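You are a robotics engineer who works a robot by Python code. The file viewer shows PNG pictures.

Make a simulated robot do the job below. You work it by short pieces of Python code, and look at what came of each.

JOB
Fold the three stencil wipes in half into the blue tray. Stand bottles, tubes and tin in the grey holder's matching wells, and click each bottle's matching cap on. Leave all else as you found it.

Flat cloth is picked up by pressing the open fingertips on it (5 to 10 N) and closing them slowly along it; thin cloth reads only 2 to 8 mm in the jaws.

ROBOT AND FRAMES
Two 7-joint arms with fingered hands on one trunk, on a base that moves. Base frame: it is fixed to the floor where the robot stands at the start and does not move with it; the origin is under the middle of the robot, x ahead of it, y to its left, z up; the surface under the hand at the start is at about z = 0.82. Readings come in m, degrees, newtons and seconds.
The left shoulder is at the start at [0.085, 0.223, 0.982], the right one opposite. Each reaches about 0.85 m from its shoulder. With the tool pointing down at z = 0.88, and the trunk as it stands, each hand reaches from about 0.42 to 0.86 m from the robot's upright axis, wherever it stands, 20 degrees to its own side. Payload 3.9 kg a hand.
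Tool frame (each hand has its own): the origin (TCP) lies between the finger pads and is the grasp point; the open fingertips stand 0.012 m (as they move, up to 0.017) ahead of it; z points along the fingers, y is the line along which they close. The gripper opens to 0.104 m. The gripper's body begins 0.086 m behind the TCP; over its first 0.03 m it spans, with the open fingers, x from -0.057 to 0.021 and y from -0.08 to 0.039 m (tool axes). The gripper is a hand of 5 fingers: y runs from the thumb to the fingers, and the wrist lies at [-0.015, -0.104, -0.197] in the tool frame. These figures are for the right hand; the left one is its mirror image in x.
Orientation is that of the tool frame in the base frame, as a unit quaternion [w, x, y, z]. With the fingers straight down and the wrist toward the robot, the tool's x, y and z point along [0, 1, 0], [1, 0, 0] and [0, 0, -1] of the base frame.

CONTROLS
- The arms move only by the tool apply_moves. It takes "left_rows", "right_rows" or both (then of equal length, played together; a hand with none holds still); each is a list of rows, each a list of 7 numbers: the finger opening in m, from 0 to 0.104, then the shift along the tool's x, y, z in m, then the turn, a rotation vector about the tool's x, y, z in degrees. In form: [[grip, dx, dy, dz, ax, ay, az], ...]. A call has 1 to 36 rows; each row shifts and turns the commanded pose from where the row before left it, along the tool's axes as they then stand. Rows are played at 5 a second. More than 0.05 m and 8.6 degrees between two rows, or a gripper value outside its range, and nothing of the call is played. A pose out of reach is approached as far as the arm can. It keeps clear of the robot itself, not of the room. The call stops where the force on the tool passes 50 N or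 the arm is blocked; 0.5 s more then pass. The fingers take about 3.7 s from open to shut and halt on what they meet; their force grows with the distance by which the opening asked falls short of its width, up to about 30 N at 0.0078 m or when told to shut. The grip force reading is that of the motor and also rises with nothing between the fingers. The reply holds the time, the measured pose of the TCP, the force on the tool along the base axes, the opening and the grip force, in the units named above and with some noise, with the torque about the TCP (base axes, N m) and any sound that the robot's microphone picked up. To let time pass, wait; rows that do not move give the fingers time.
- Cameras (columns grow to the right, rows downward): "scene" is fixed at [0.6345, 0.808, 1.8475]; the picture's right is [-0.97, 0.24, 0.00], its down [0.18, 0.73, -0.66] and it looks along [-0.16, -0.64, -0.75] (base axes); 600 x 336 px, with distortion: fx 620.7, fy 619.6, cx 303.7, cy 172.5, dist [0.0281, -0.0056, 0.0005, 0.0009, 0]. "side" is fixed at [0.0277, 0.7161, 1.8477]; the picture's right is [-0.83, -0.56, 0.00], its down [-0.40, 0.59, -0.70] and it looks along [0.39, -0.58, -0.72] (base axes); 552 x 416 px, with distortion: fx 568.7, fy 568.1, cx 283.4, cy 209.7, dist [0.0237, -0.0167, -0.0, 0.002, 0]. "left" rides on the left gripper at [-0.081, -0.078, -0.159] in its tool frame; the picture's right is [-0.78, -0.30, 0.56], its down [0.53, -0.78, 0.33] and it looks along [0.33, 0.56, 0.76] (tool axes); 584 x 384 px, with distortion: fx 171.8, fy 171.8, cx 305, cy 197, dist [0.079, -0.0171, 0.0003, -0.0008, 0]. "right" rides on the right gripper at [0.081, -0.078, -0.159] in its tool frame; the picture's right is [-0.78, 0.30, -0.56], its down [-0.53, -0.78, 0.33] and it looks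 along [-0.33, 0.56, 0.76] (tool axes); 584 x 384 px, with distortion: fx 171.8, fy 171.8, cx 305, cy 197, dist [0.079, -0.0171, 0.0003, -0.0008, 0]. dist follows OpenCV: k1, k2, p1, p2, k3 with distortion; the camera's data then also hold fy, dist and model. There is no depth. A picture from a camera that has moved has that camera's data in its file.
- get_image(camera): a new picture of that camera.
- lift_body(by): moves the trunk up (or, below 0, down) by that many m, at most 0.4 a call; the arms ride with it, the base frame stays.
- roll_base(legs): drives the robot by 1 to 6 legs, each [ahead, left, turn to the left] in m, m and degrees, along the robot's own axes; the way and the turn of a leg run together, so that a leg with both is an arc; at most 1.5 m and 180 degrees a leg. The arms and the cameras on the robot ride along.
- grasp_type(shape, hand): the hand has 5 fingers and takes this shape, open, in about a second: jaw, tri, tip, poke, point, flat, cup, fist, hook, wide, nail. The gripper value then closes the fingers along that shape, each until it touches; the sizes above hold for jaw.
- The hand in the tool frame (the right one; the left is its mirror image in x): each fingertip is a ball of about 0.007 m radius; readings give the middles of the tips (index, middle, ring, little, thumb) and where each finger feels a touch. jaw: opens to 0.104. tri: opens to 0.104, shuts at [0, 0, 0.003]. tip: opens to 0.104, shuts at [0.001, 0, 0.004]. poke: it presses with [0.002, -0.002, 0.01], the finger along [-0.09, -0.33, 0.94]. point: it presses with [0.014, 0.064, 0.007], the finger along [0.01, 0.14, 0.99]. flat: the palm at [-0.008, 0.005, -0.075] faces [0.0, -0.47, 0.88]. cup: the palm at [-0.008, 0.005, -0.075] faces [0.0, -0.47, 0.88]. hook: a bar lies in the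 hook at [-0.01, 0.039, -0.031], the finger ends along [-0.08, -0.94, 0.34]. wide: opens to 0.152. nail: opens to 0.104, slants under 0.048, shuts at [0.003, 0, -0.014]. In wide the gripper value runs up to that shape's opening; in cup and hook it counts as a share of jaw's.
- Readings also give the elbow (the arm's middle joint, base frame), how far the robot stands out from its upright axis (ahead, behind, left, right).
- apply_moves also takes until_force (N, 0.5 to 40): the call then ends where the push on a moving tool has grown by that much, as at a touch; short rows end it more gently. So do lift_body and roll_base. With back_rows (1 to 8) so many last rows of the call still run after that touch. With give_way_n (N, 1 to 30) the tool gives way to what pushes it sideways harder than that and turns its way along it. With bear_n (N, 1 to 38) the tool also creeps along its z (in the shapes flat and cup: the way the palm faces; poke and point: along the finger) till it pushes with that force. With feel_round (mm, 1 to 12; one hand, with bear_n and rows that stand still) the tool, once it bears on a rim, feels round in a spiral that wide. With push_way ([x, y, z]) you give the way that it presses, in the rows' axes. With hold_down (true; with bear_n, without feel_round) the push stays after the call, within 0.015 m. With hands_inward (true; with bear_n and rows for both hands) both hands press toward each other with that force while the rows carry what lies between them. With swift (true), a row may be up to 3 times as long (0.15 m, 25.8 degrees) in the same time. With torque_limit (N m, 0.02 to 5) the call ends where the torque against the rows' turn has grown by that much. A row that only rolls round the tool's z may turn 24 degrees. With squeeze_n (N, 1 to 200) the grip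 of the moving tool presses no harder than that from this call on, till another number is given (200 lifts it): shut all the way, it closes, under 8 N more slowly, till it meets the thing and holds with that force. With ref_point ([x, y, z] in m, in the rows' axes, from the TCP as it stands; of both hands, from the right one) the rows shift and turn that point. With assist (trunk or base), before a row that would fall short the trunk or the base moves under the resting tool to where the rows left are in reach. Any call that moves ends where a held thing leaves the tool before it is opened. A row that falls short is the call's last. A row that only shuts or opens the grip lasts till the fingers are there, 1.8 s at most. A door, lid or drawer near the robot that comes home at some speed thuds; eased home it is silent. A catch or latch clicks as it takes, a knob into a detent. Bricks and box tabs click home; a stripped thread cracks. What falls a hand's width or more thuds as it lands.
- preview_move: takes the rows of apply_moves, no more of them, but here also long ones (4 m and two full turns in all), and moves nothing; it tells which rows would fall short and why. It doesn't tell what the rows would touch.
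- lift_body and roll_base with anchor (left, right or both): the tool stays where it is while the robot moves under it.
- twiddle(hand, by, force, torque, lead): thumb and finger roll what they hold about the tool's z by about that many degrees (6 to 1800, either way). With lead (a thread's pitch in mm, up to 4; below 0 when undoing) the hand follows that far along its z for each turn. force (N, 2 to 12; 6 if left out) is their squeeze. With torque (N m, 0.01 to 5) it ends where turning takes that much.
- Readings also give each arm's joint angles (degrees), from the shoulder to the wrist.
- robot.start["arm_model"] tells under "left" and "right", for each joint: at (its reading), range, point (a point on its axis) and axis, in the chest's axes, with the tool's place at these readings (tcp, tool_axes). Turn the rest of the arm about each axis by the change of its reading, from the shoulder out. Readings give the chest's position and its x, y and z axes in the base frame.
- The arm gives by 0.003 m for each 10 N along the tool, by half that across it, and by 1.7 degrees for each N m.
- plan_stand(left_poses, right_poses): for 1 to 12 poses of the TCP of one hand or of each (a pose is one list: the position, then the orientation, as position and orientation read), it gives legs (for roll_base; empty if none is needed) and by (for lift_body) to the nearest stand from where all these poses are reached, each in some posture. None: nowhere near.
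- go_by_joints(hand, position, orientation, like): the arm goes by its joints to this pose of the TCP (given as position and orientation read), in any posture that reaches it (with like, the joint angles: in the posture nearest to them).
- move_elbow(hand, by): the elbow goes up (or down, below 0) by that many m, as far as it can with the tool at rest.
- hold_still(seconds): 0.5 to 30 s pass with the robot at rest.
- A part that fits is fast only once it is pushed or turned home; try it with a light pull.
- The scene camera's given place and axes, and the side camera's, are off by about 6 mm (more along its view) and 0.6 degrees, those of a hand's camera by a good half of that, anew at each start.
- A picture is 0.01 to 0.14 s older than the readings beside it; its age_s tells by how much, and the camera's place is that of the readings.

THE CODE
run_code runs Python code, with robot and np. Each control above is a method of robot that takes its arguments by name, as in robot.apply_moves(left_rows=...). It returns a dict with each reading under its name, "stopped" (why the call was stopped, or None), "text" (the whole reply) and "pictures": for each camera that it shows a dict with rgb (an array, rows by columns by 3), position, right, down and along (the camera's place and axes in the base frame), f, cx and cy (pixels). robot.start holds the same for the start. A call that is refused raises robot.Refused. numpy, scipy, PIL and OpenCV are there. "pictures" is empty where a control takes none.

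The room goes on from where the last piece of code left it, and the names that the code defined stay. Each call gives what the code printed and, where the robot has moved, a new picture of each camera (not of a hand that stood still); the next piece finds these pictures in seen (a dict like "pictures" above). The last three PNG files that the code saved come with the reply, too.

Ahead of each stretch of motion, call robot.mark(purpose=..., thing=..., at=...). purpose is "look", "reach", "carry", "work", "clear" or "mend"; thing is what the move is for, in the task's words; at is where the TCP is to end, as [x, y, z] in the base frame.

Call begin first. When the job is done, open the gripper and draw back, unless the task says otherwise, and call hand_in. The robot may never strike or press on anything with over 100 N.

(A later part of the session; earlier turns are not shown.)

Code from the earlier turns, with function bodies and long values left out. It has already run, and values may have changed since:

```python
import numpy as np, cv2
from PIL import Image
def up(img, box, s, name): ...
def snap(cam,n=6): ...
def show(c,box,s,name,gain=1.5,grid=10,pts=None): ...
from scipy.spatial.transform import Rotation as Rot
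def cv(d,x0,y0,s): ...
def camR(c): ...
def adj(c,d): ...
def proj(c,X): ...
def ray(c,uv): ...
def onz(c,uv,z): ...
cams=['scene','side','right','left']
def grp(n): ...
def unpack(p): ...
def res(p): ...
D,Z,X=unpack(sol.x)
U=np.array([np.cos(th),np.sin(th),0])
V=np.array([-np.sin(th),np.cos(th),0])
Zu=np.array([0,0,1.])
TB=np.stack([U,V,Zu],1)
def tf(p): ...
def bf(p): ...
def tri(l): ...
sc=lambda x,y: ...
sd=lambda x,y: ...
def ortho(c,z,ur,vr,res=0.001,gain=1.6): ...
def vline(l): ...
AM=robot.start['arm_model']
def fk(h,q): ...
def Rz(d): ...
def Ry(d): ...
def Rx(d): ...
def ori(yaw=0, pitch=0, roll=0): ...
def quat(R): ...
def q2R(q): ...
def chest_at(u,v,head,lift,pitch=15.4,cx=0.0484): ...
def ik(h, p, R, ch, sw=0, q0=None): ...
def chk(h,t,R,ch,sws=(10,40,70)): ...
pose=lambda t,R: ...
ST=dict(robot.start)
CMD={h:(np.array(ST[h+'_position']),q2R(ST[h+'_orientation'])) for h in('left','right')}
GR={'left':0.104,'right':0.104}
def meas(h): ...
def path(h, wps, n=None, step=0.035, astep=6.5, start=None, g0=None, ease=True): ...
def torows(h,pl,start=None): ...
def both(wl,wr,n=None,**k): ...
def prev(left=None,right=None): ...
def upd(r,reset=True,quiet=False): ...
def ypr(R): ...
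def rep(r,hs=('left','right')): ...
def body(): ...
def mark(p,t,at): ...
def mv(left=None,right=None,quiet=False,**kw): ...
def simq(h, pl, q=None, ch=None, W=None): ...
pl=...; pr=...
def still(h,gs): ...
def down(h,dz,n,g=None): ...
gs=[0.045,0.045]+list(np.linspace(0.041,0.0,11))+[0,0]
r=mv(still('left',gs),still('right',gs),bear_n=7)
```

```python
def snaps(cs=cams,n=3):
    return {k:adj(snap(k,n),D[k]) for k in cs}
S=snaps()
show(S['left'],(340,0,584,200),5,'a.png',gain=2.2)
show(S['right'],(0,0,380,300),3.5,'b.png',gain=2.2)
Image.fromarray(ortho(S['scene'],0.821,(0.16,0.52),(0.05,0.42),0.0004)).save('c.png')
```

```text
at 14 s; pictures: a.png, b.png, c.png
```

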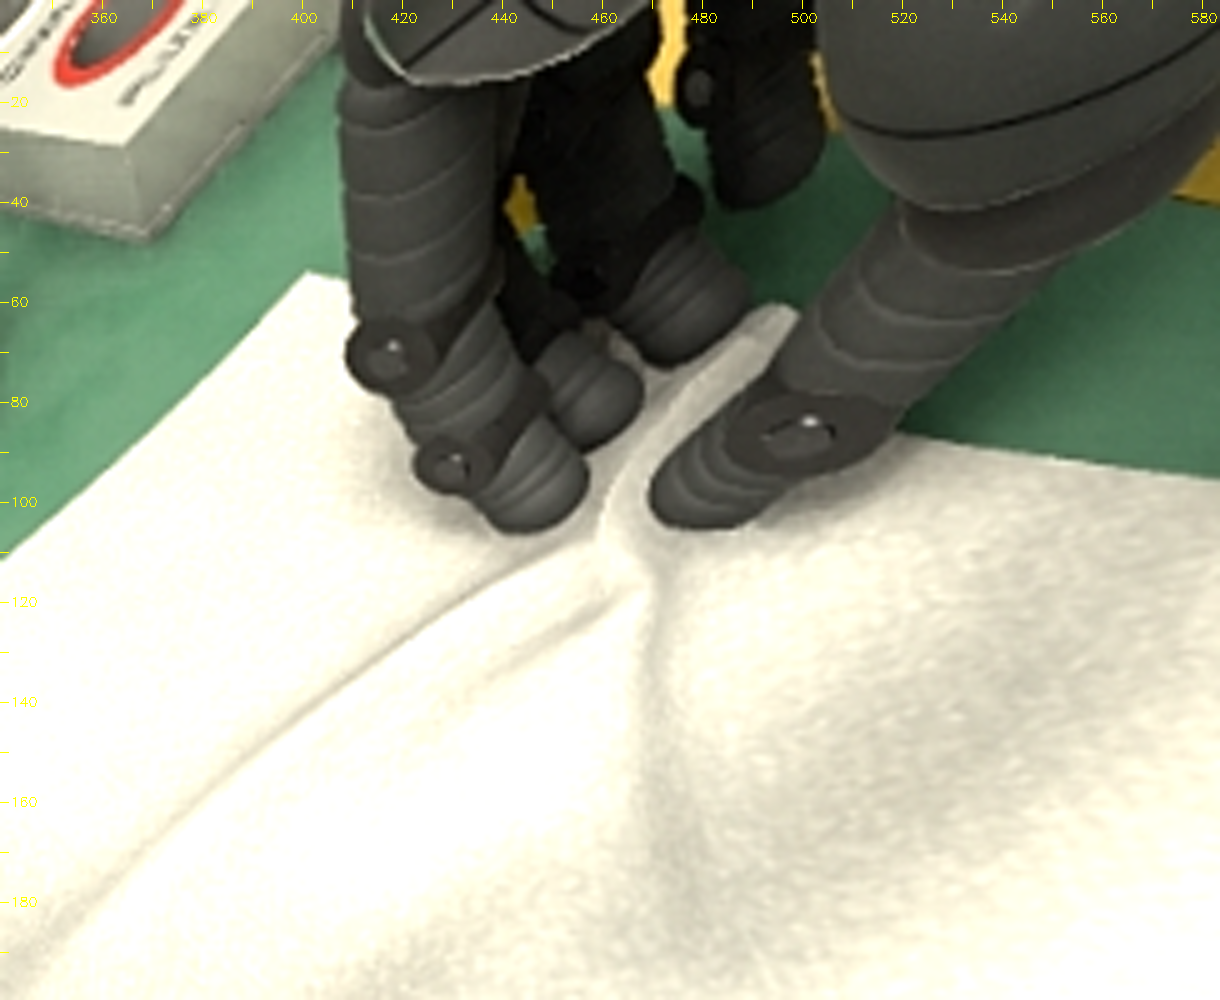

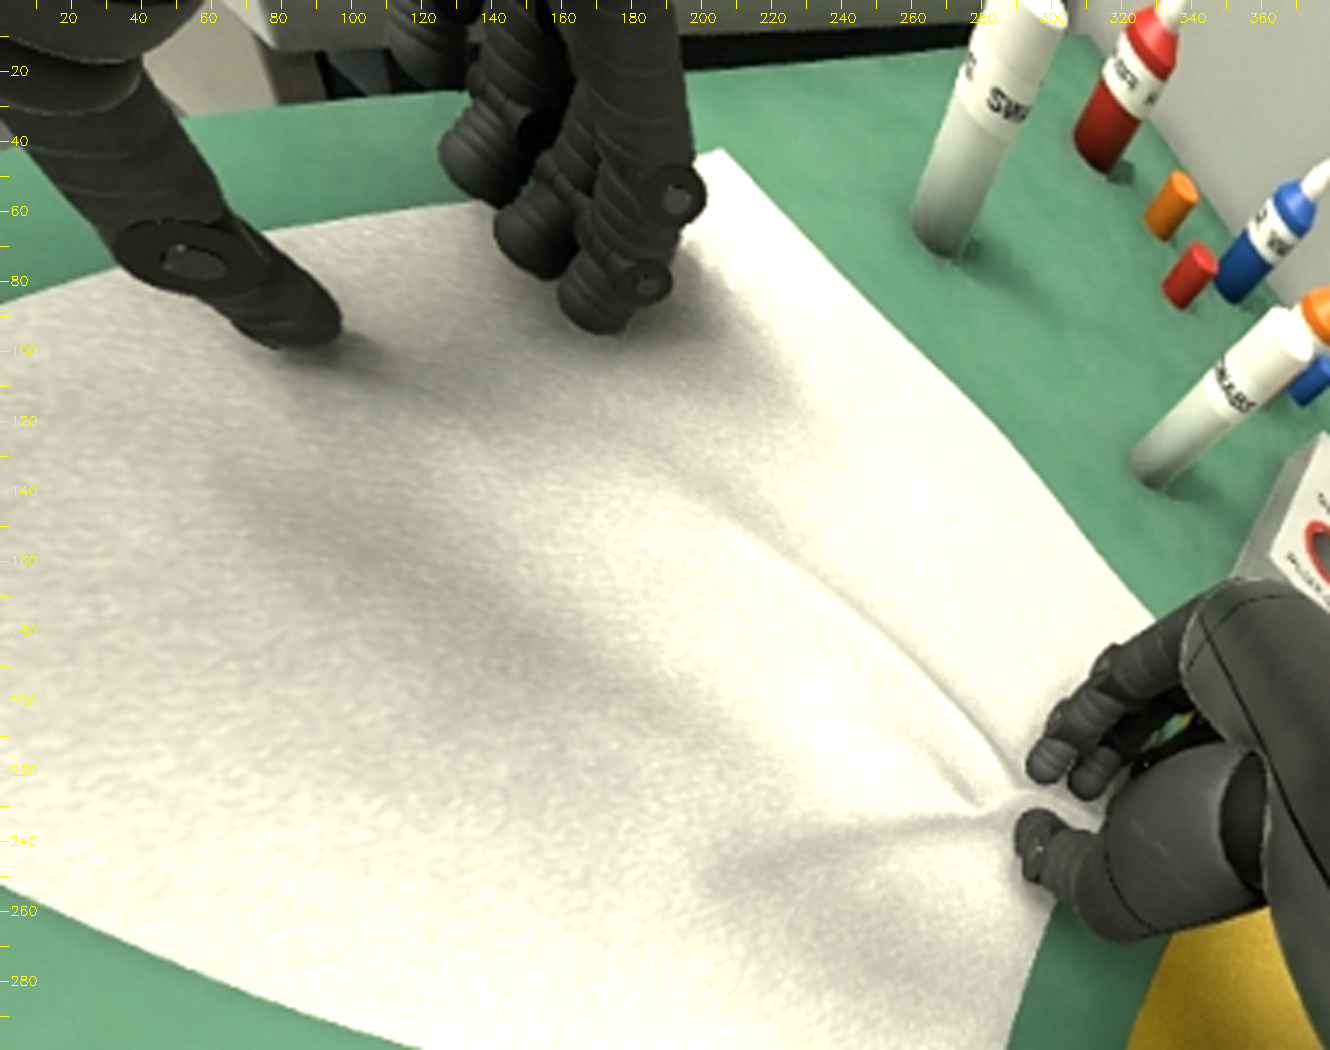

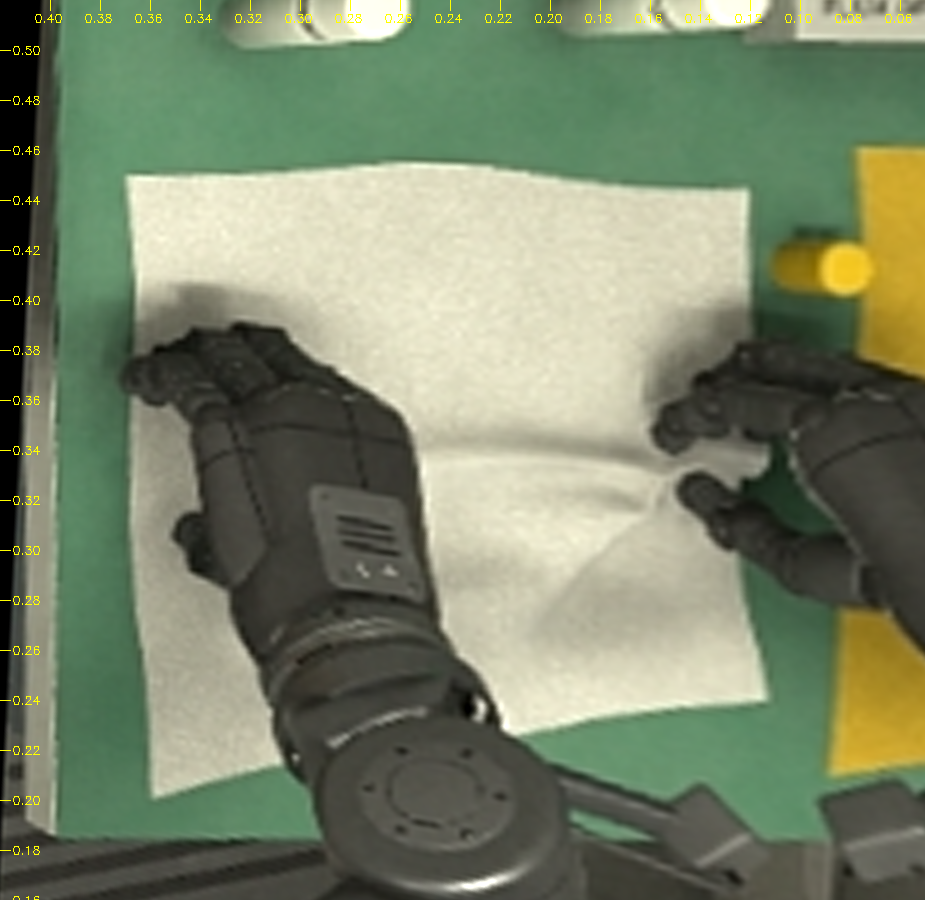

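```python
mark('mend','white stencil wipe',[0.3275,0.341,0.832])
pl=path('left',[([0.333,0.341,0.837],ori(-10,1.5),0.042),([0.3275,0.341,0.837],ori(-10,2.5),0.045),([0.3275,0.341,0.833],)],n=4)
r=mv(pl)
mark('work','white stencil wipe',[0.3275,0.341,0.832])
r=mv(still('left',[0.045]*4),bear_n=7)
print(ST['left_fingertips'],ST['left_moment'])
```

```text
t 14.7 stopped: None
  l [0.3274 0.3408 0.8334] ypr [-10.2   2.6   0.3] w 0.0425 gf 0.1 F [-0.2  0.1  2.5] elb [0.005 0.552 1.15 ] q [  78   55 -106  106   39  -38   56]
   > left_touch: [-, -, -, -, [-0.0037, -0.0334, 0.0126]]
   > left joints allow a turn about the tool's z of: [20.0, -140.0]
t 15.8 stopped: None
  l [0.3274 0.3408 0.8328] ypr [-10.2   2.4   0.5] w 0.0444 gf 0.1 F [-0.3  0.9  5.9] elb [0.007 0.551 1.15 ] q [  78   55 -106  106   39  -38   56]
   > left_mean force: [-0.18, 0.56, 5.66]
   > left_touch: [-, -, -, -, [-0.0026, -0.0338, 0.0115]]
   > right_mean force: [0.47, -0.08, 2.8]
   > left joints allow a turn about the tool's z of: [20.0, -140.0]
[[-0.0056, 0.0293, 0.0037], [0.012, 0.0301, 0.0048], [0.0271, 0.0298, -0.0007], [0.0433, 0.0319, -0.0119], [0.0011, -0.0306, 0.0032]] [0.13, 0.17, -0.01]
at 16 s; pictures: scene, right, left, side
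```

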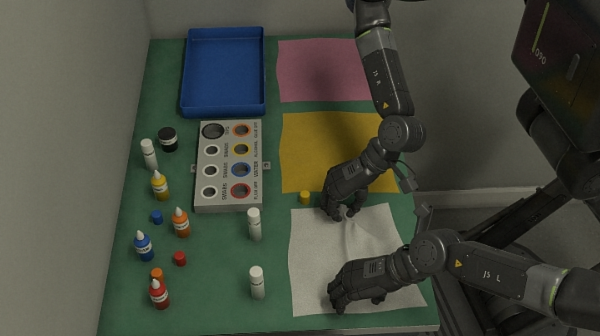

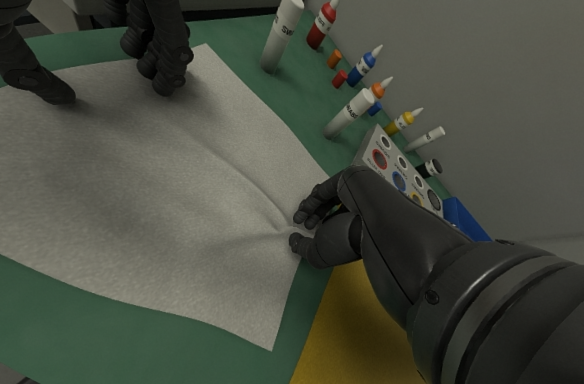

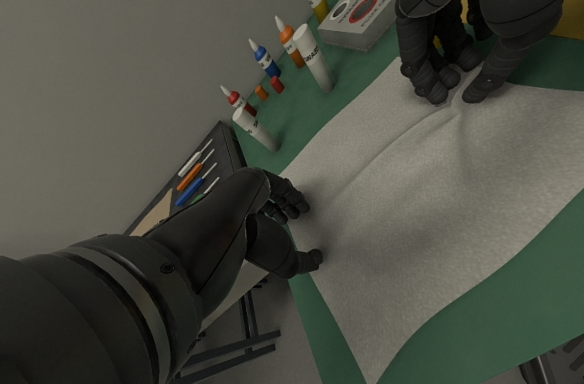

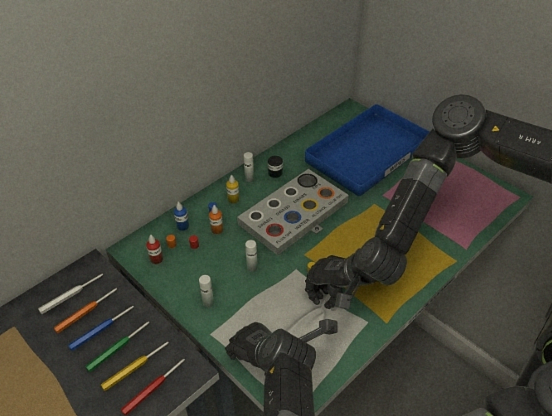

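```python
p,R=CMD['left']
pl=[(p,ori(-10,1.5),0.045),(p,ori(-10,0.6),0.045),(p,ori(-10,0.6),0.045),(p,ori(-10,0.6),0.045)]
r=mv(pl,bear_n=9)
print(ST['left_fingertips'],ST['left_moment'],ST['right_fingertips'],ST['right_moment'],ST['right_gripper_width'],ST['right_gripper_force'])
```

```text
t 17.2 stopped: None
  l [0.3282 0.3414 0.8316] ypr [-9.8  0.8 -0.3] w 0.0466 gf 0.0 F [-0.4  1.   9. ] elb [0.011 0.55  1.152] q [  79   54 -106  105   43  -39   54]
   > left_mean force: [-0.38, 1.69, 7.91]
   > left_touch: [-, -, -, -, [-0.0031, -0.0342, 0.0115]]
   > right_mean force: [0.52, -0.18, 2.83]
   > left joints allow a turn about the tool's z of: [20.0, -150.0]
[[-0.006, 0.0288, 0.0031], [0.012, 0.0301, 0.0048], [0.0271, 0.0298, -0.0007], [0.0433, 0.0319, -0.0119], [-0.0002, -0.0307, 0.0033]] [0.16, 0.19, -0.04] [[0.0071, 0.013, 0.003], [-0.0113, 0.0134, 0.0036], [-0.027, 0.009, -0.0002], [-0.0429, 0.0097, -0.0117], [0.0003, -0.0123, 0.0017]] [0.02, -0.12, 0.02] 0.0133 0.8
at 17 s; pictures: scene, side
```

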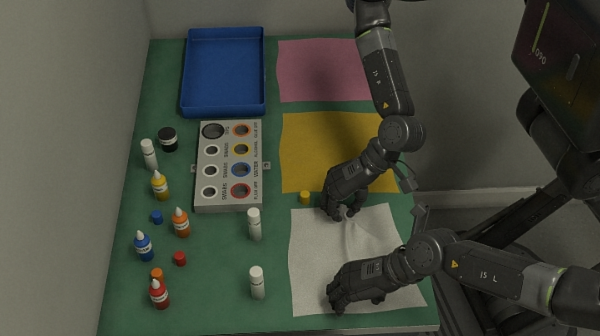

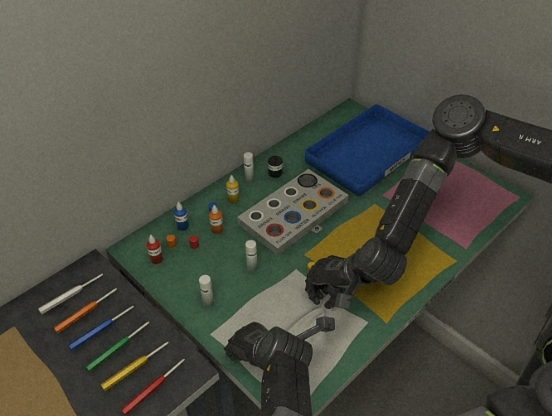

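```python
r=mv(still('left',[0.0,0,0]),still('right',[0.0,0,0]),bear_n=7)
print(ST['left_fingertips'],ST['right_fingertips'])
S=snaps()
show(S['left'],(250,0,584,300),3.5,'a.png',gain=2.0)
show(S['right'],(0,0,380,300),3.5,'b.png',gain=2.0)
Image.fromarray(ortho(S['scene'],0.821,(0.16,0.52),(0.05,0.42),0.0004)).save('c.png')
```

```text
t 20.4 stopped: None
  l [0.3278 0.3411 0.833 ] ypr [-9.7  0.9 -0.3] w 0.0 gf 29.4 F [-1.1  0.7  6.3] elb [0.01  0.55  1.152] q [  79   54 -106  105   43  -39   54]
  r [0.3358 0.1471 0.833 ] ypr [10.3  0.4 -0.1] w 0.0007 gf 30.0 F [-0.9 -0.7  7.3] elb [ 0.276 -0.152  1.173] q [  88   10 -118   99   41  -70  110]
   > left_mean force: [-1.04, 0.59, 6.29]
   > right_mean force: [-1.16, -0.29, 7.04]
   > left joints allow a turn about the tool's z of: [20.0, -150.0]
   > right joints allow a turn about the tool's z of: [120.0, -70.0]
[[-0.0077, 0.0034, 0.0041], [0.0107, -0.0022, 0.0028], [0.0274, -0.0003, 0.0004], [0.0436, 0.0006, -0.0117], [-0.0003, -0.009, 0.0044]] [[0.007, 0.0088, 0.0042], [-0.0122, 0.0049, 0.0022], [-0.0273, 0.0019, -0.0004], [-0.042, 0.0037, -0.0116], [0.0009, -0.0018, 0.0002]]
at 20 s; pictures: scene, right, left, side, a.png, b.png, c.png
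```

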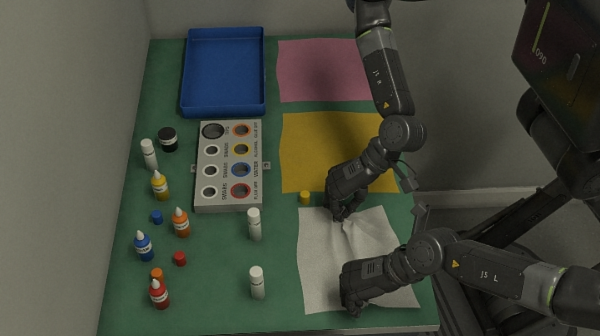

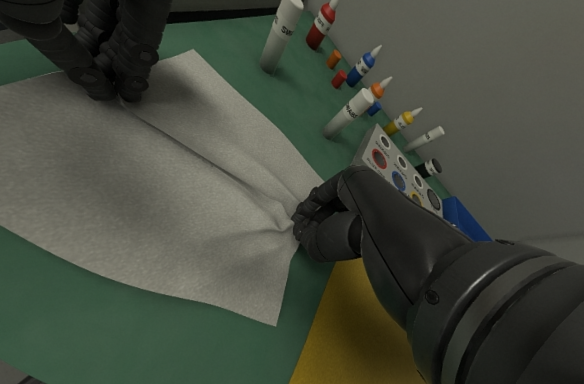

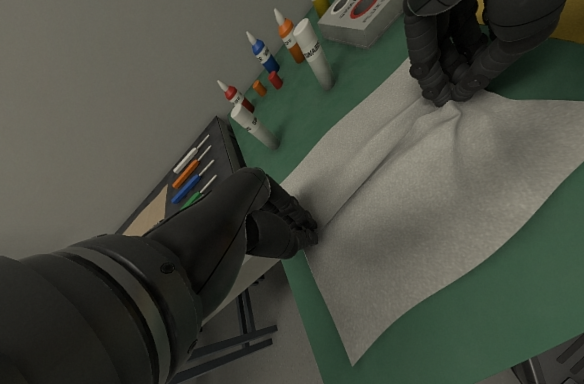

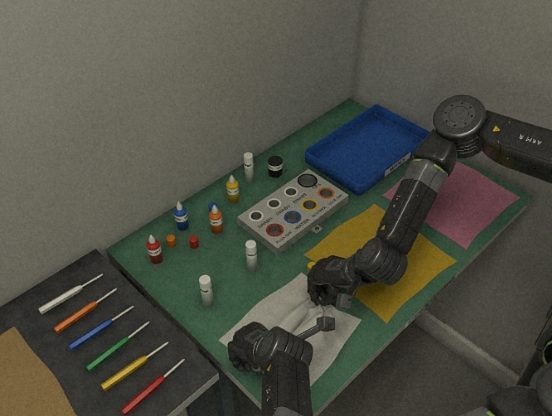

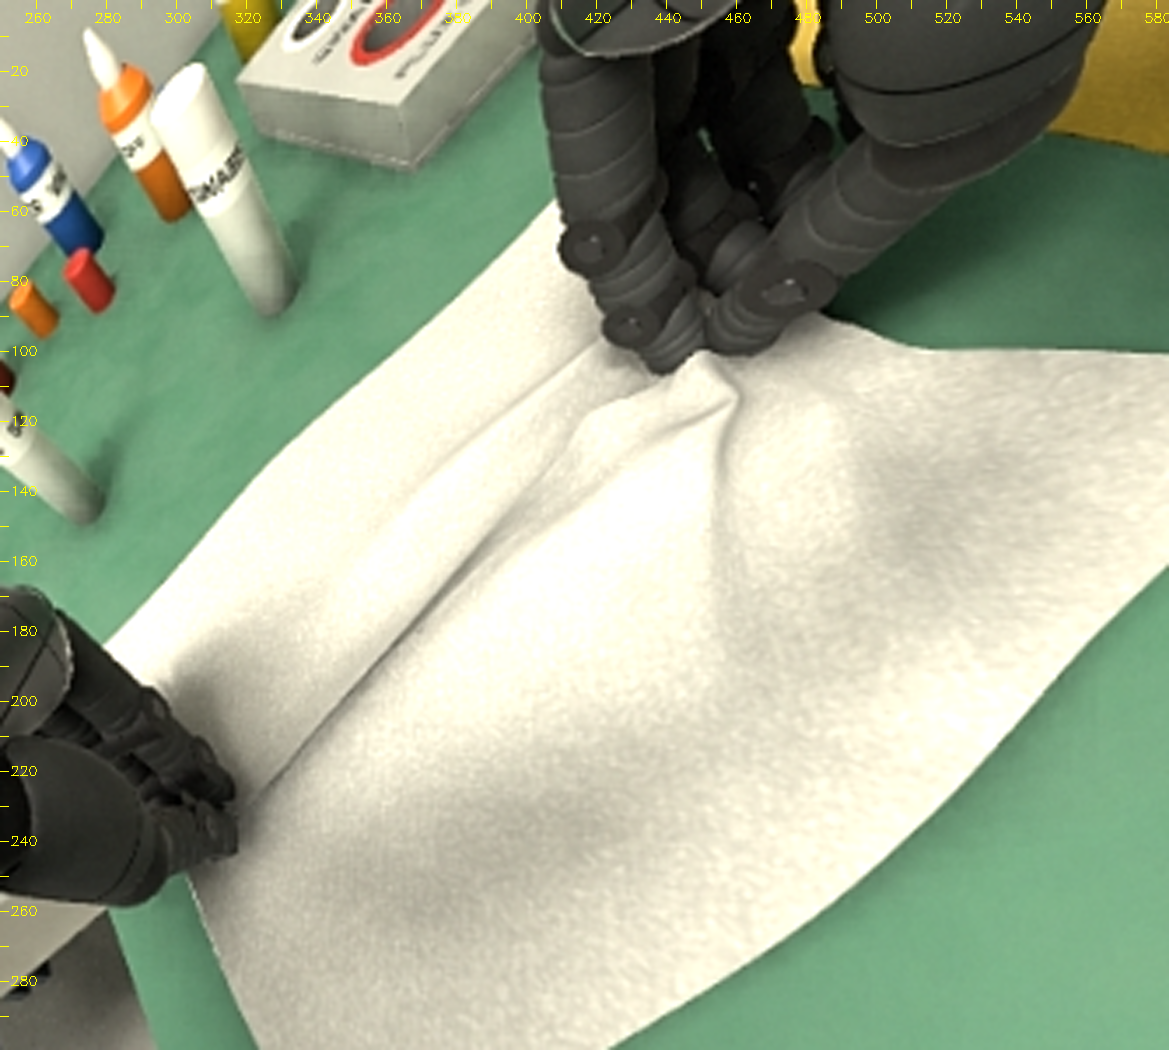

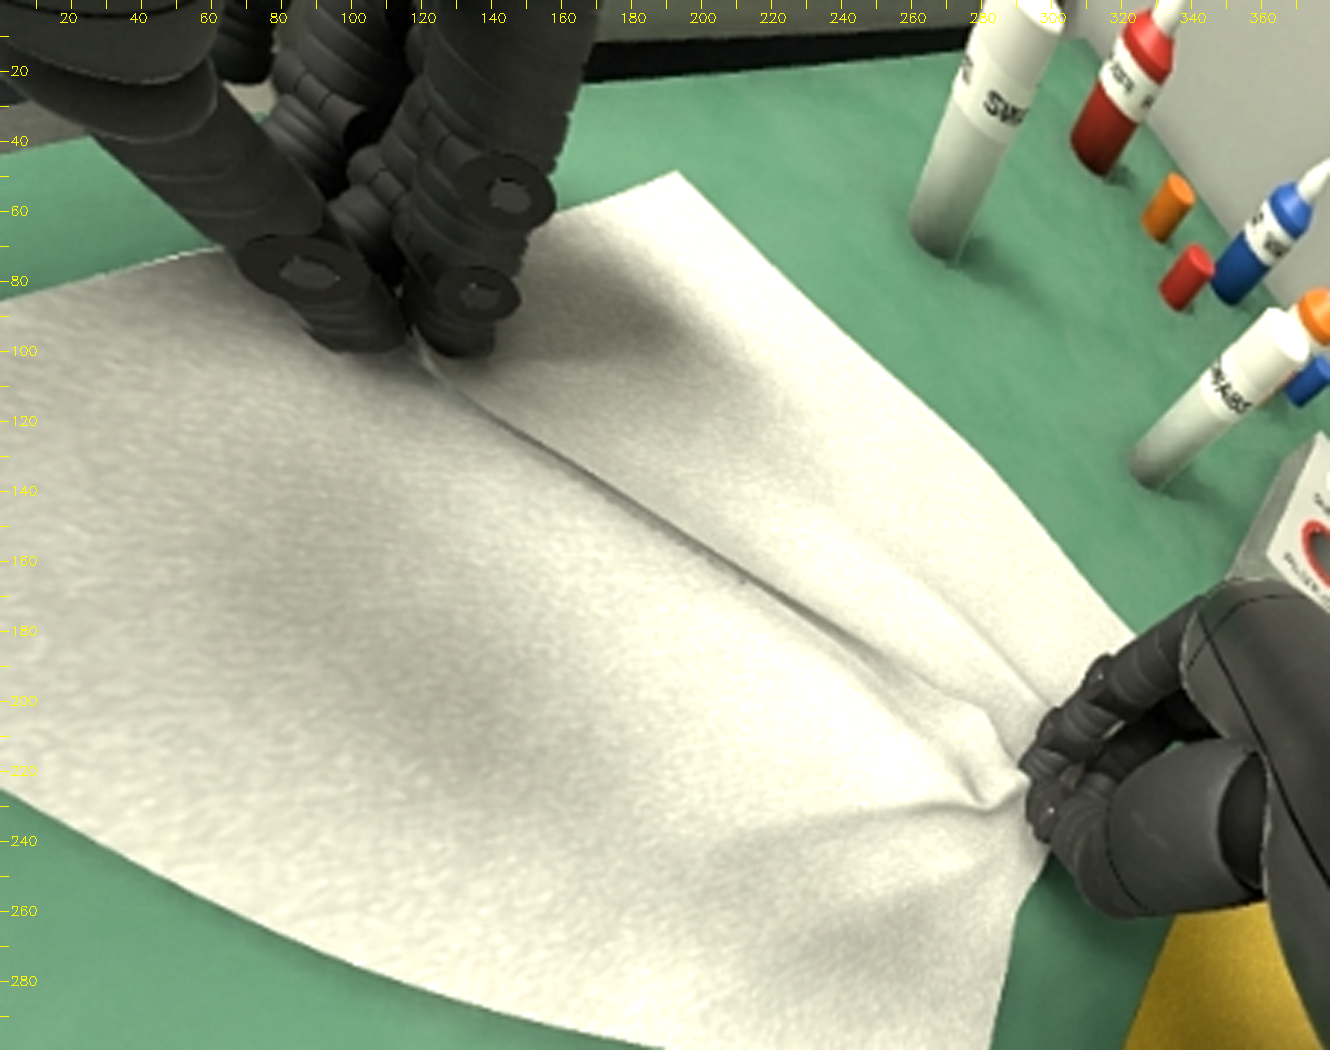

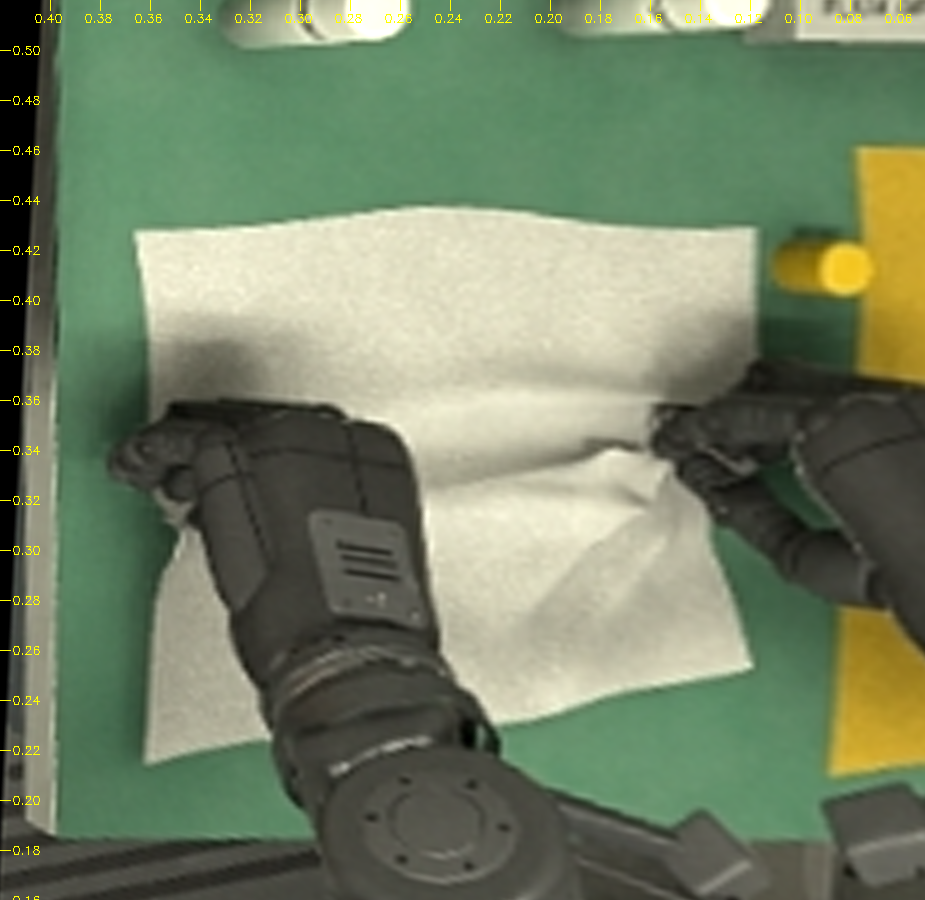

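```python
mark('work','white stencil wipe',[0.331,0.341,0.98])
r=mv(down('left',-0.03,4),down('right',-0.03,4))
S=snaps(['left','right'],2)
show(S['left'],(250,0,584,384),3,'a.png',gain=2.0)
show(S['right'],(0,0,380,384),3,'b.png',gain=2.0)
```

```text
t 22.3 stopped: None
  l [0.3273 0.3406 0.8592] ypr [-9.7  0.7 -0.4] w 0.0 gf 29.9 F [ 0.  -0.2 -0.4] elb [0.006 0.554 1.165] q [  82   56 -106  108   46  -41   52]
  r [0.3362 0.1465 0.8604] ypr [10.3  0.2  0. ] w 0.0007 gf 30.1 F [-0.4 -0.3 -0.1] elb [ 0.276 -0.164  1.177] q [  88   12 -113  102   43  -74  106]
   > left joints allow a turn about the tool's z of: [20.0, -140.0]
   > right joints allow a turn about the tool's z of: [110.0, -60.0]
at 22 s; pictures: scene, right, left, side, a.png, b.png
```

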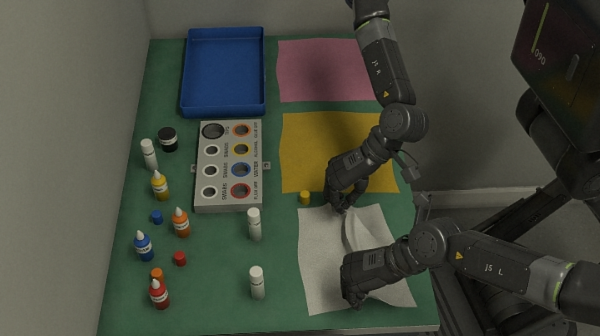

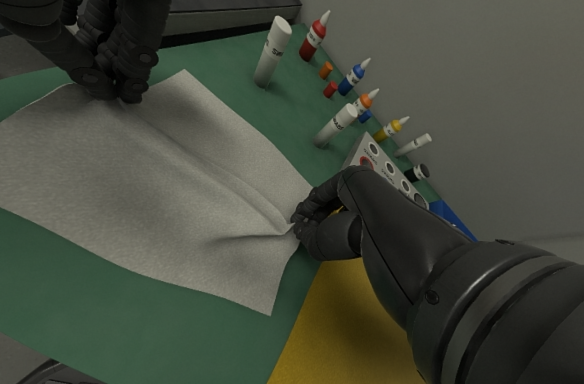

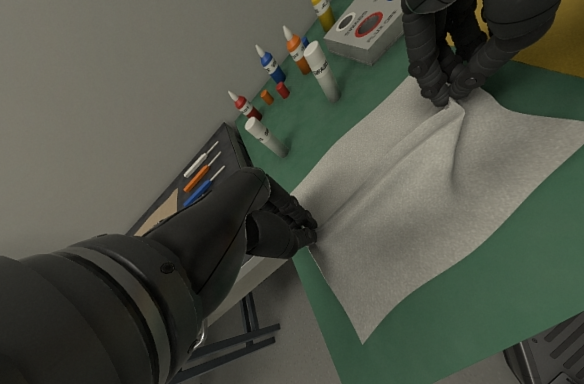

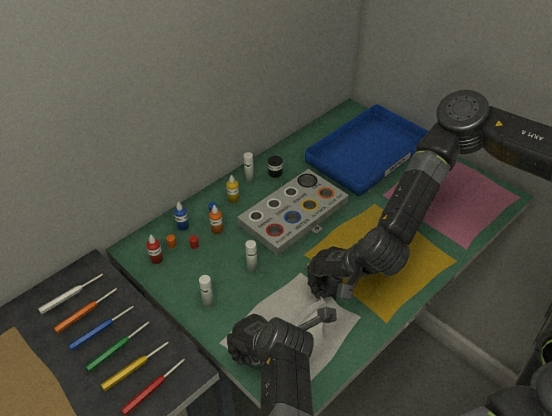

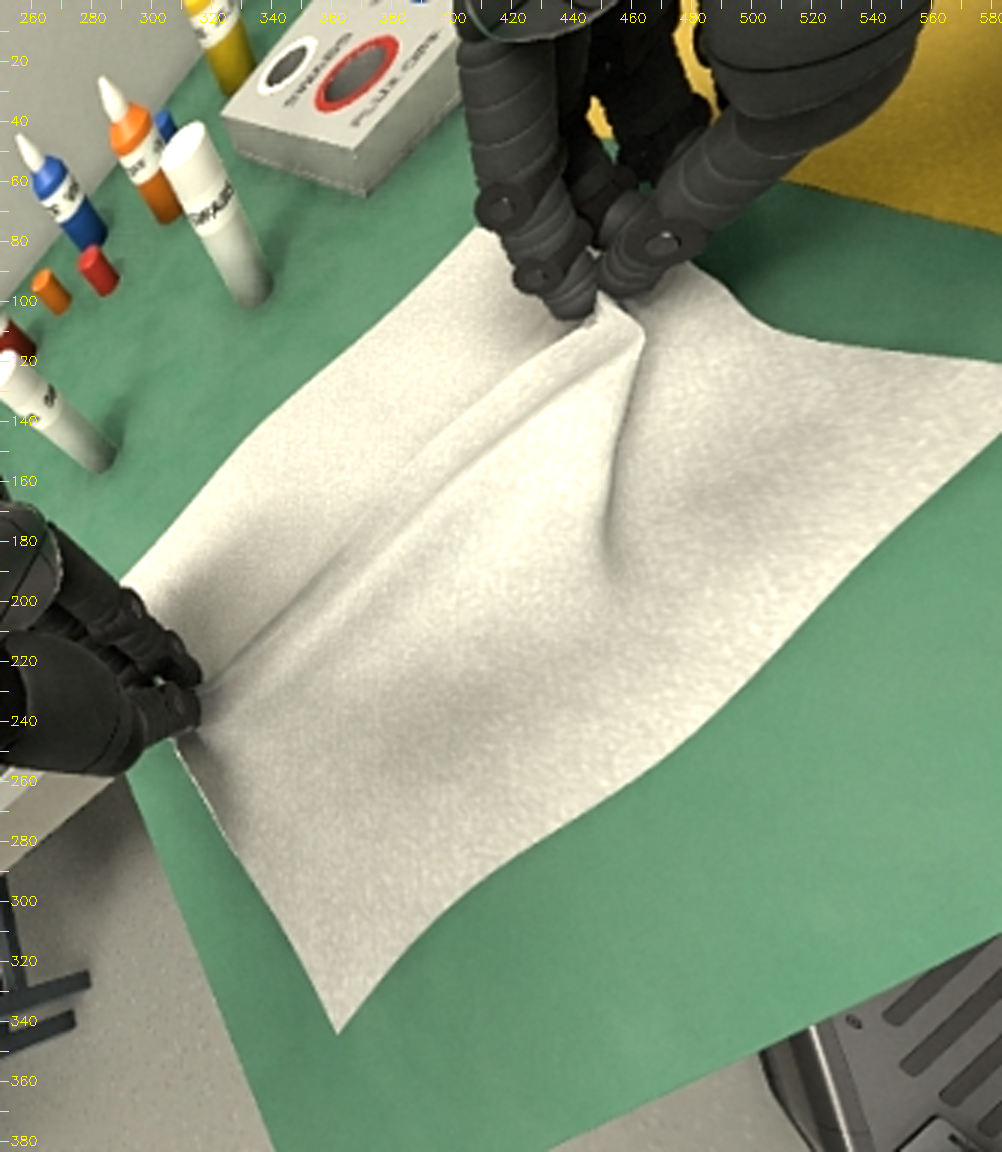

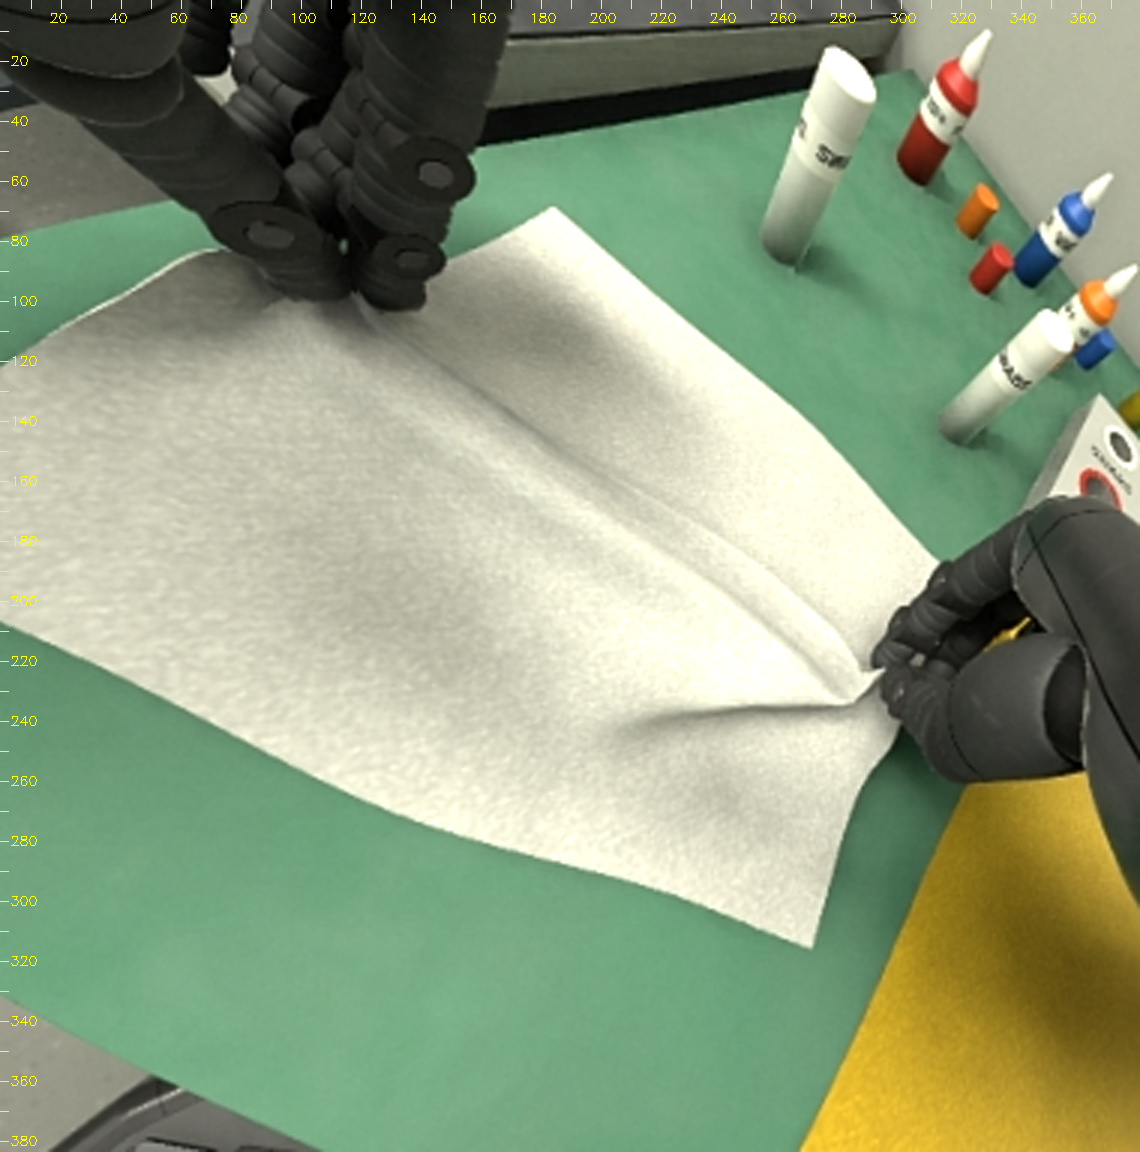

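```python
pl,pr=both([([0.331,0.345,0.99],ori(-10,0))],[([0.336,0.148,0.99],ori(10,0))],step=0.018)
r=mv(pl,pr)
def chest_at(u,v,head,z=1.2,pitch=1.4,cx=-0.022):
    Rb=TB@Rz(head);return bf([u,v,0])+Rb@np.array([cx,0,z]),Rb@Ry(pitch)
def curch(): return np.array(ST['chest position']),np.array(ST['chest axes']).T
def ride(h,ch):
    pc,Rc=curch();p,R=CMD[h];return ch[0]+ch[1]@Rc.T@(p-pc),ch[1]@Rc.T@R
def summ(h,o):
    q=np.array([x[0] for x in o]);e=np.array([x[1] for x in o]);rg=np.array(AM[h]['range'])
    print('   ',h,'err %.3f'%max(x[2] for x in o),'margin',np.round(np.minimum(q-rg[:,0],rg[:,1]-q).min(0)).astype(int),'elbow v %.3f..%.3f z>%.2f'%(e[:,1].min(),e[:,1].max(),e[:,2].min()),'end',np.round(q[-1]).astype(int),np.round(e[-1],2))
for stand in [(-0.03,-0.12,-5),(-0.02,-0.10,-10),(0.0,-0.08,-12)]:
  ch=chest_at(*stand);print(stand,tf(ride('right',ch)[0]),tf(ride('left',ch)[0]))
  for sw in (15,35):
    q,e,pts=ik('right',*CMD['right'],curch(),sw);print('  sw',sw,np.round(q),e,tf(pts[3]))
    w=[([0.66,-0.41,1.0],ori(5)),([0.66,-0.41,0.93],),([0.56,-0.41,0.86],ori(5,15)),([0.52,-0.41,0.95],),([0.335,-0.42,0.9],ori(3)),([0.335,-0.42,0.83],)]
    summ('right',simq('right',path('right',w,start=ride('right',ch)),q,ch))
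  w=[([0.66,-0.215,1.0],ori(-15)),([0.66,-0.215,0.93],),([0.56,-0.215,0.86],ori(-15,15)),([0.52,-0.215,0.95],),([0.335,-0.23,0.9],ori(-18)),([0.335,-0.23,0.83],)]
  summ('left',simq('left',path('left',w,start=ride('left',ch)),None,ch))
```

```text
t 24.5 stopped: None
  l [0.3309 0.3443 0.9864] ypr [-10.1  -0.1  -0.2] w 0.0 gf 30.5 F [-0.1 -0.2 -0.1] elb [-0.007  0.561  1.218] q [  97   59 -101  112   68  -54   41]
  r [0.3363 0.1471 0.9873] ypr [10.3  0.2 -0.1] w 0.0007 gf 29.3 F [-0.5 -0.2 -0.3] elb [ 0.274 -0.181  1.253] q [ 101   15 -104  107   58  -80   99]
   > left joints allow a turn about the tool's z of: [190.0, -160.0]
   > right joints allow a turn about the tool's z of: [110.0, -220.0]
(-0.03, -0.12, -5) [ 0.4279 -0.14    0.9869] [0.4779 0.0506 0.9871]
  sw 15 [  40.  -10.  -36.  107.   -9. -114.   34.] 2.1003902905830023e-13 [ 0.1446 -0.0663  0.9623]
    right err 0.000 margin [ 64  15 115  13 137   3 141] elbow v -0.480..-0.309 z>0.89 end [ -2  21   2 124  23 -83   3] [-0.04 -0.46  0.89]
  sw 35 [  50.    1.  -48.  107.   10. -114.   53.] 6.925872126631905e-15 [ 0.1994 -0.1183  0.9975]
    right err 0.000 margin [ 68  27 102  13 127   4 123] elbow v -0.593..-0.377 z>0.96 end [  2  46 -16 124  29 -71  28] [-0.03 -0.58  0.97]
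    left err 0.000 margin [73 14 34 23 87 33 67] elbow v 0.001..0.329 z>1.13 end [  81    6 -113  107   34  -77  105] [0.33 0.09 1.13]
(-0.02, -0.1, -10) [ 0.4344 -0.1599  0.9869] [0.5009 0.0256 0.9871]
  sw 15 [  40.  -10.  -36.  107.   -9. -114.   34.] 2.1003902905830023e-13 [ 0.1446 -0.0663  0.9623]
    right err 0.000 margin [ 68  15 115  16 135   4 141] elbow v -0.461..-0.306 z>0.89 end [  2  21   0 121  25 -83   0] [-0.04 -0.44  0.89]
  sw 35 [  50.    1.  -48.  107.   10. -114.   53.] 6.925872126631905e-15 [ 0.1994 -0.1183  0.9975]
    right err 0.000 margin [ 72  27 102  16 125   5 123] elbow v -0.568..-0.377 z>0.96 end [  6  45 -18 121  32 -70  23] [-0.04 -0.55  0.96]
    left err 0.000 margin [73 23 35 29 91 29 64] elbow v 0.040..0.323 z>1.13 end [  80    6 -112  108   34  -81  108] [0.35 0.08 1.13]
(0.0, -0.08, -12) [ 0.452  -0.1557  0.9869] [0.5249 0.0274 0.9871]
  sw 15 [  40.  -10.  -36.  107.   -9. -114.   34.] 2.1003902905830023e-13 [ 0.1446 -0.0663  0.9623]
    right err 0.000 margin [ 66  15 115  16 132   4 141] elbow v -0.448..-0.294 z>0.90 end [  0  22   2 122  28 -82  -4] [-0.04 -0.43  0.9 ]
  sw 35 [  50.    1.  -48.  107.   10. -114.   53.] 6.925872126631905e-15 [ 0.1994 -0.1183  0.9975]
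    right err 0.000 margin [ 70  27 102  16 122   5 123] elbow v -0.554..-0.365 z>0.96 end [  4  46 -16 122  35 -68  19] [-0.05 -0.54  0.97]
    left err 0.000 margin [73 26 35 30 94 25 61] elbow v 0.066..0.332 z>1.12 end [  79    4 -112  108   35  -84  111] [0.37 0.07 1.12]
at 24 s; pictures: scene, right, left, side
```

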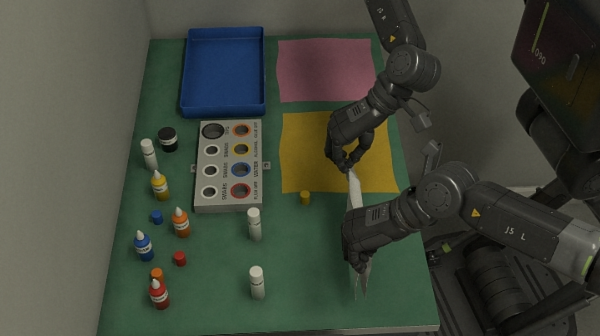

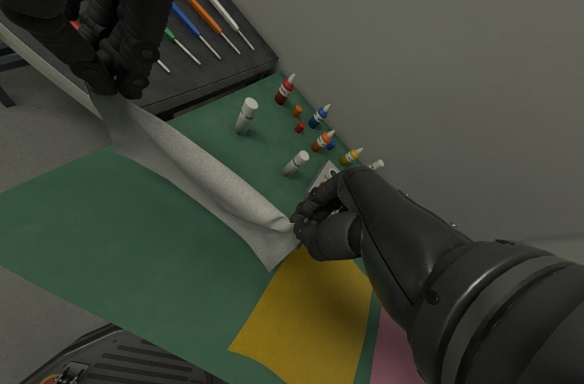

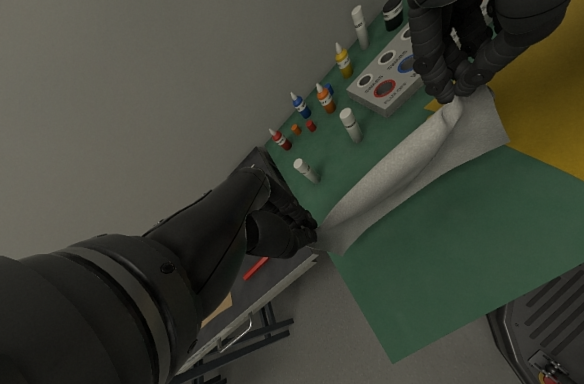

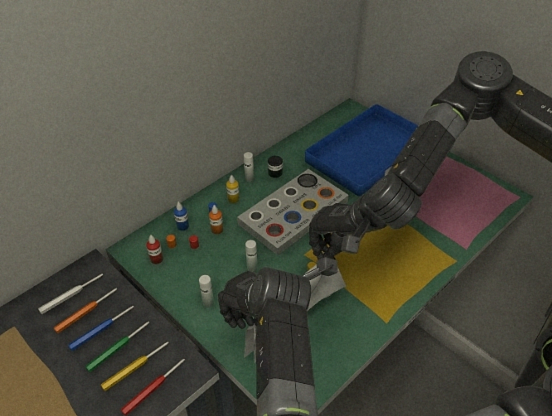

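```python
S=snaps()
def plane_u(c,u,vr,zr,res=0.0004,gain=1.8):
    vs=np.arange(vr[1],vr[0],-res);zs=np.arange(zr[1],zr[0],-res)
    ZZ,VV=np.meshgrid(zs,vs,indexing='ij')
    uv=proj(c,u*U+VV[...,None]*V+ZZ[...,None]*Zu).astype(np.float32)
    o=np.clip(cv2.remap(c['f32'],uv[...,0],uv[...,1],cv2.INTER_CUBIC)*gain,0,255).astype(np.uint8)
    for z in np.arange(np.ceil(zr[0]/.02)*.02,zr[1],.02):
        y=int((zr[1]-z)/res);cv2.line(o,(0,y),(10,y),(255,255,0),1);cv2.putText(o,'%.2f'%z,(12,y+4),0,0.4,(255,255,0),1)
    for v in np.arange(np.ceil(vr[0]/.02)*.02,vr[1],.02):
        x=int((vr[1]-v)/res);cv2.line(o,(x,0),(x,10),(255,255,0),1);cv2.putText(o,'%.2f'%v,(x-16,22),0,0.4,(255,255,0),1)
    return o
Image.fromarray(np.vstack([plane_u(S[k],0.333,(0.08,0.42),(0.83,1.02)) for k in('left','right')])).save('a.png')
show(S['scene'],(300,120,440,320),6,'b.png')
for stand in [(-0.02,-0.06,-15),(-0.04,-0.02,-20),(0.0,0.0,-25)]:
  ch=chest_at(*stand);print(stand,tf(ride('right',ch)[0]),tf(ride('left',ch)[0]))
  for sw in (10,20,125,145):
    q,e,pts=ik('right',*CMD['right'],curch(),sw,q0=np.array(ST['right_joint angles']) if sw>90 else None);print('  sw',sw,np.round(q),'%.3f'%e,tf(pts[3]))
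    w=[([0.65,-0.41,1.0],ori(5)),([0.65,-0.41,0.93],),([0.56,-0.41,0.86],ori(5,15)),([0.52,-0.41,0.95],),([0.335,-0.42,0.9],ori(3)),([0.335,-0.42,0.83],)]
    summ('right',simq('right',path('right',w,start=ride('right',ch)),q,ch))
```

```text
(-0.02, -0.06, -15) [ 0.4275 -0.1593  0.9869] [0.5098 0.0198 0.9871]
  sw 10 [  38.  -13.  -34.  107.  -13. -114.   30.] 0.000 [ 0.1299 -0.052   0.9578]
    right err 0.000 margin [ 74  12 118  12 135   5 145] elbow v -0.403..-0.263 z>0.89 end [  8  16   3 114  26 -85 -12] [-0.03 -0.38  0.89]
  sw 20 [  42.   -7.  -39.  107.   -4. -115.   39.] 0.000 [ 0.159  -0.0801  0.9686]
    right err 0.000 margin [ 74  18 112  12 128   4 136] elbow v -0.453..-0.302 z>0.91 end [  8  26  -4 114  31 -79  -2] [-0.05 -0.43  0.91]
  sw 125 [ 116.    9. -120.  107.   68.  -65.  107.] 0.000 [ 0.2499 -0.151   1.3316]
    right err 0.000 margin [54 29 24 12 54 54 72] elbow v -0.602..-0.379 z>1.16 end [  88   63 -121  114   35  -36   65] [ 0.02 -0.6   1.18]
  sw 145 [ 129.   -0. -133.  107.   76.  -49.  113.] 0.000 [ 0.2093 -0.1081  1.3905]
    right err 0.000 margin [42 26  8 12 44 65 66] elbow v -0.603..-0.353 z>1.16 end [  87   63 -119  114   35  -37   63] [ 0.02 -0.6   1.18]
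(-0.04, -0.02, -20) [ 0.3971 -0.1579  0.9869] [0.4948 0.0133 0.9871]
  sw 10 [  38.  -13.  -34.  107.  -13. -114.   30.] 0.000 [ 0.1299 -0.052   0.9578]
    right err 0.992 margin [-300 -339  -88 -186   38 -210   22] elbow v -0.531..-0.237 z>0.96 end [ 404 -313 -235  -88 -126  310   11] [-0.06 -0.52  1.04]
  sw 20 [  42.   -7.  -39.  107.   -4. -115.   39.] 0.000 [ 0.159  -0.0801  0.9686]
    right err 0.693 margin [  31  -33   45 -150   73    5   74] elbow v -0.557..-0.013 z>0.97 end [  77   59 -102  102   51  -36   41] [-0.02 -0.55  1.15]
  sw 125 [ 116.    9. -120.  107.   68.  -65.  107.] 0.000 [ 0.2499 -0.151   1.3316]
    right err 1.295 margin [-499 -187 -204 -699 -590 -636 -690] elbow v -0.546..0.010 z>1.17 end [ 655 -210 -347 -618 -737  705  507] [ 0.1  -0.48  1.3 ]
  sw 145 [ 129.   -0. -133.  107.   76.  -49.  113.] 0.000 [ 0.2093 -0.1081  1.3905]
    right err 1.039 margin [-104 -219 -114 -247 -145    8    6] elbow v -0.553..0.081 z>1.08 end [ 240 -239 -261  102 -309  -43   32] [-0.04 -0.54  1.11]
(0.0, 0.0, -25) [ 0.4234 -0.1754  0.9869] [ 0.5357 -0.0135  0.9871]
  sw 10 [  38.  -13.  -34.  107.  -13. -114.   30.] 0.000 [ 0.1299 -0.052   0.9578]
    right err 0.093 margin [ 50  11 113 -96 100   5  54] elbow v -0.507..-0.230 z>0.96 end [ 101   39   34  -88   49    8 -118] [ 0.05 -0.51  1.26]
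  sw 20 [  42.   -7.  -39.  107.   -4. -115.   39.] 0.000 [ 0.159  -0.0801  0.9686]
    right err 0.462 margin [ 45  -1  96 -85 100  -7 110] elbow v -0.508..-0.185 z>0.91 end [ 38  53 -50 103  52 -53  13] [-0.07 -0.5   1.04]
  sw 125 [ 116.    9. -120.  107.   68.  -65.  107.] 0.000 [ 0.2499 -0.151   1.3316]
    right err 1.321 margin [-1940 -1736  -221  -325    18    54 -2866] elbow v -0.400..-0.176 z>1.17 end [ 2096 -1627   352   463   126    32  2900] [ 0.18 -0.38  1.32]
  sw 145 [ 129.   -0. -133.  107.   76.  -49.  113.] 0.000 [ 0.2093 -0.1081  1.3905]
    right err 0.274 margin [ 40   7 -35 -28  30  48  67] elbow v -0.463..-0.239 z>1.15 end [ 117   13 -182  103  128   26   12] [ 0.16 -0.4   1.32]
at 25 s; pictures: a.png, b.png
```

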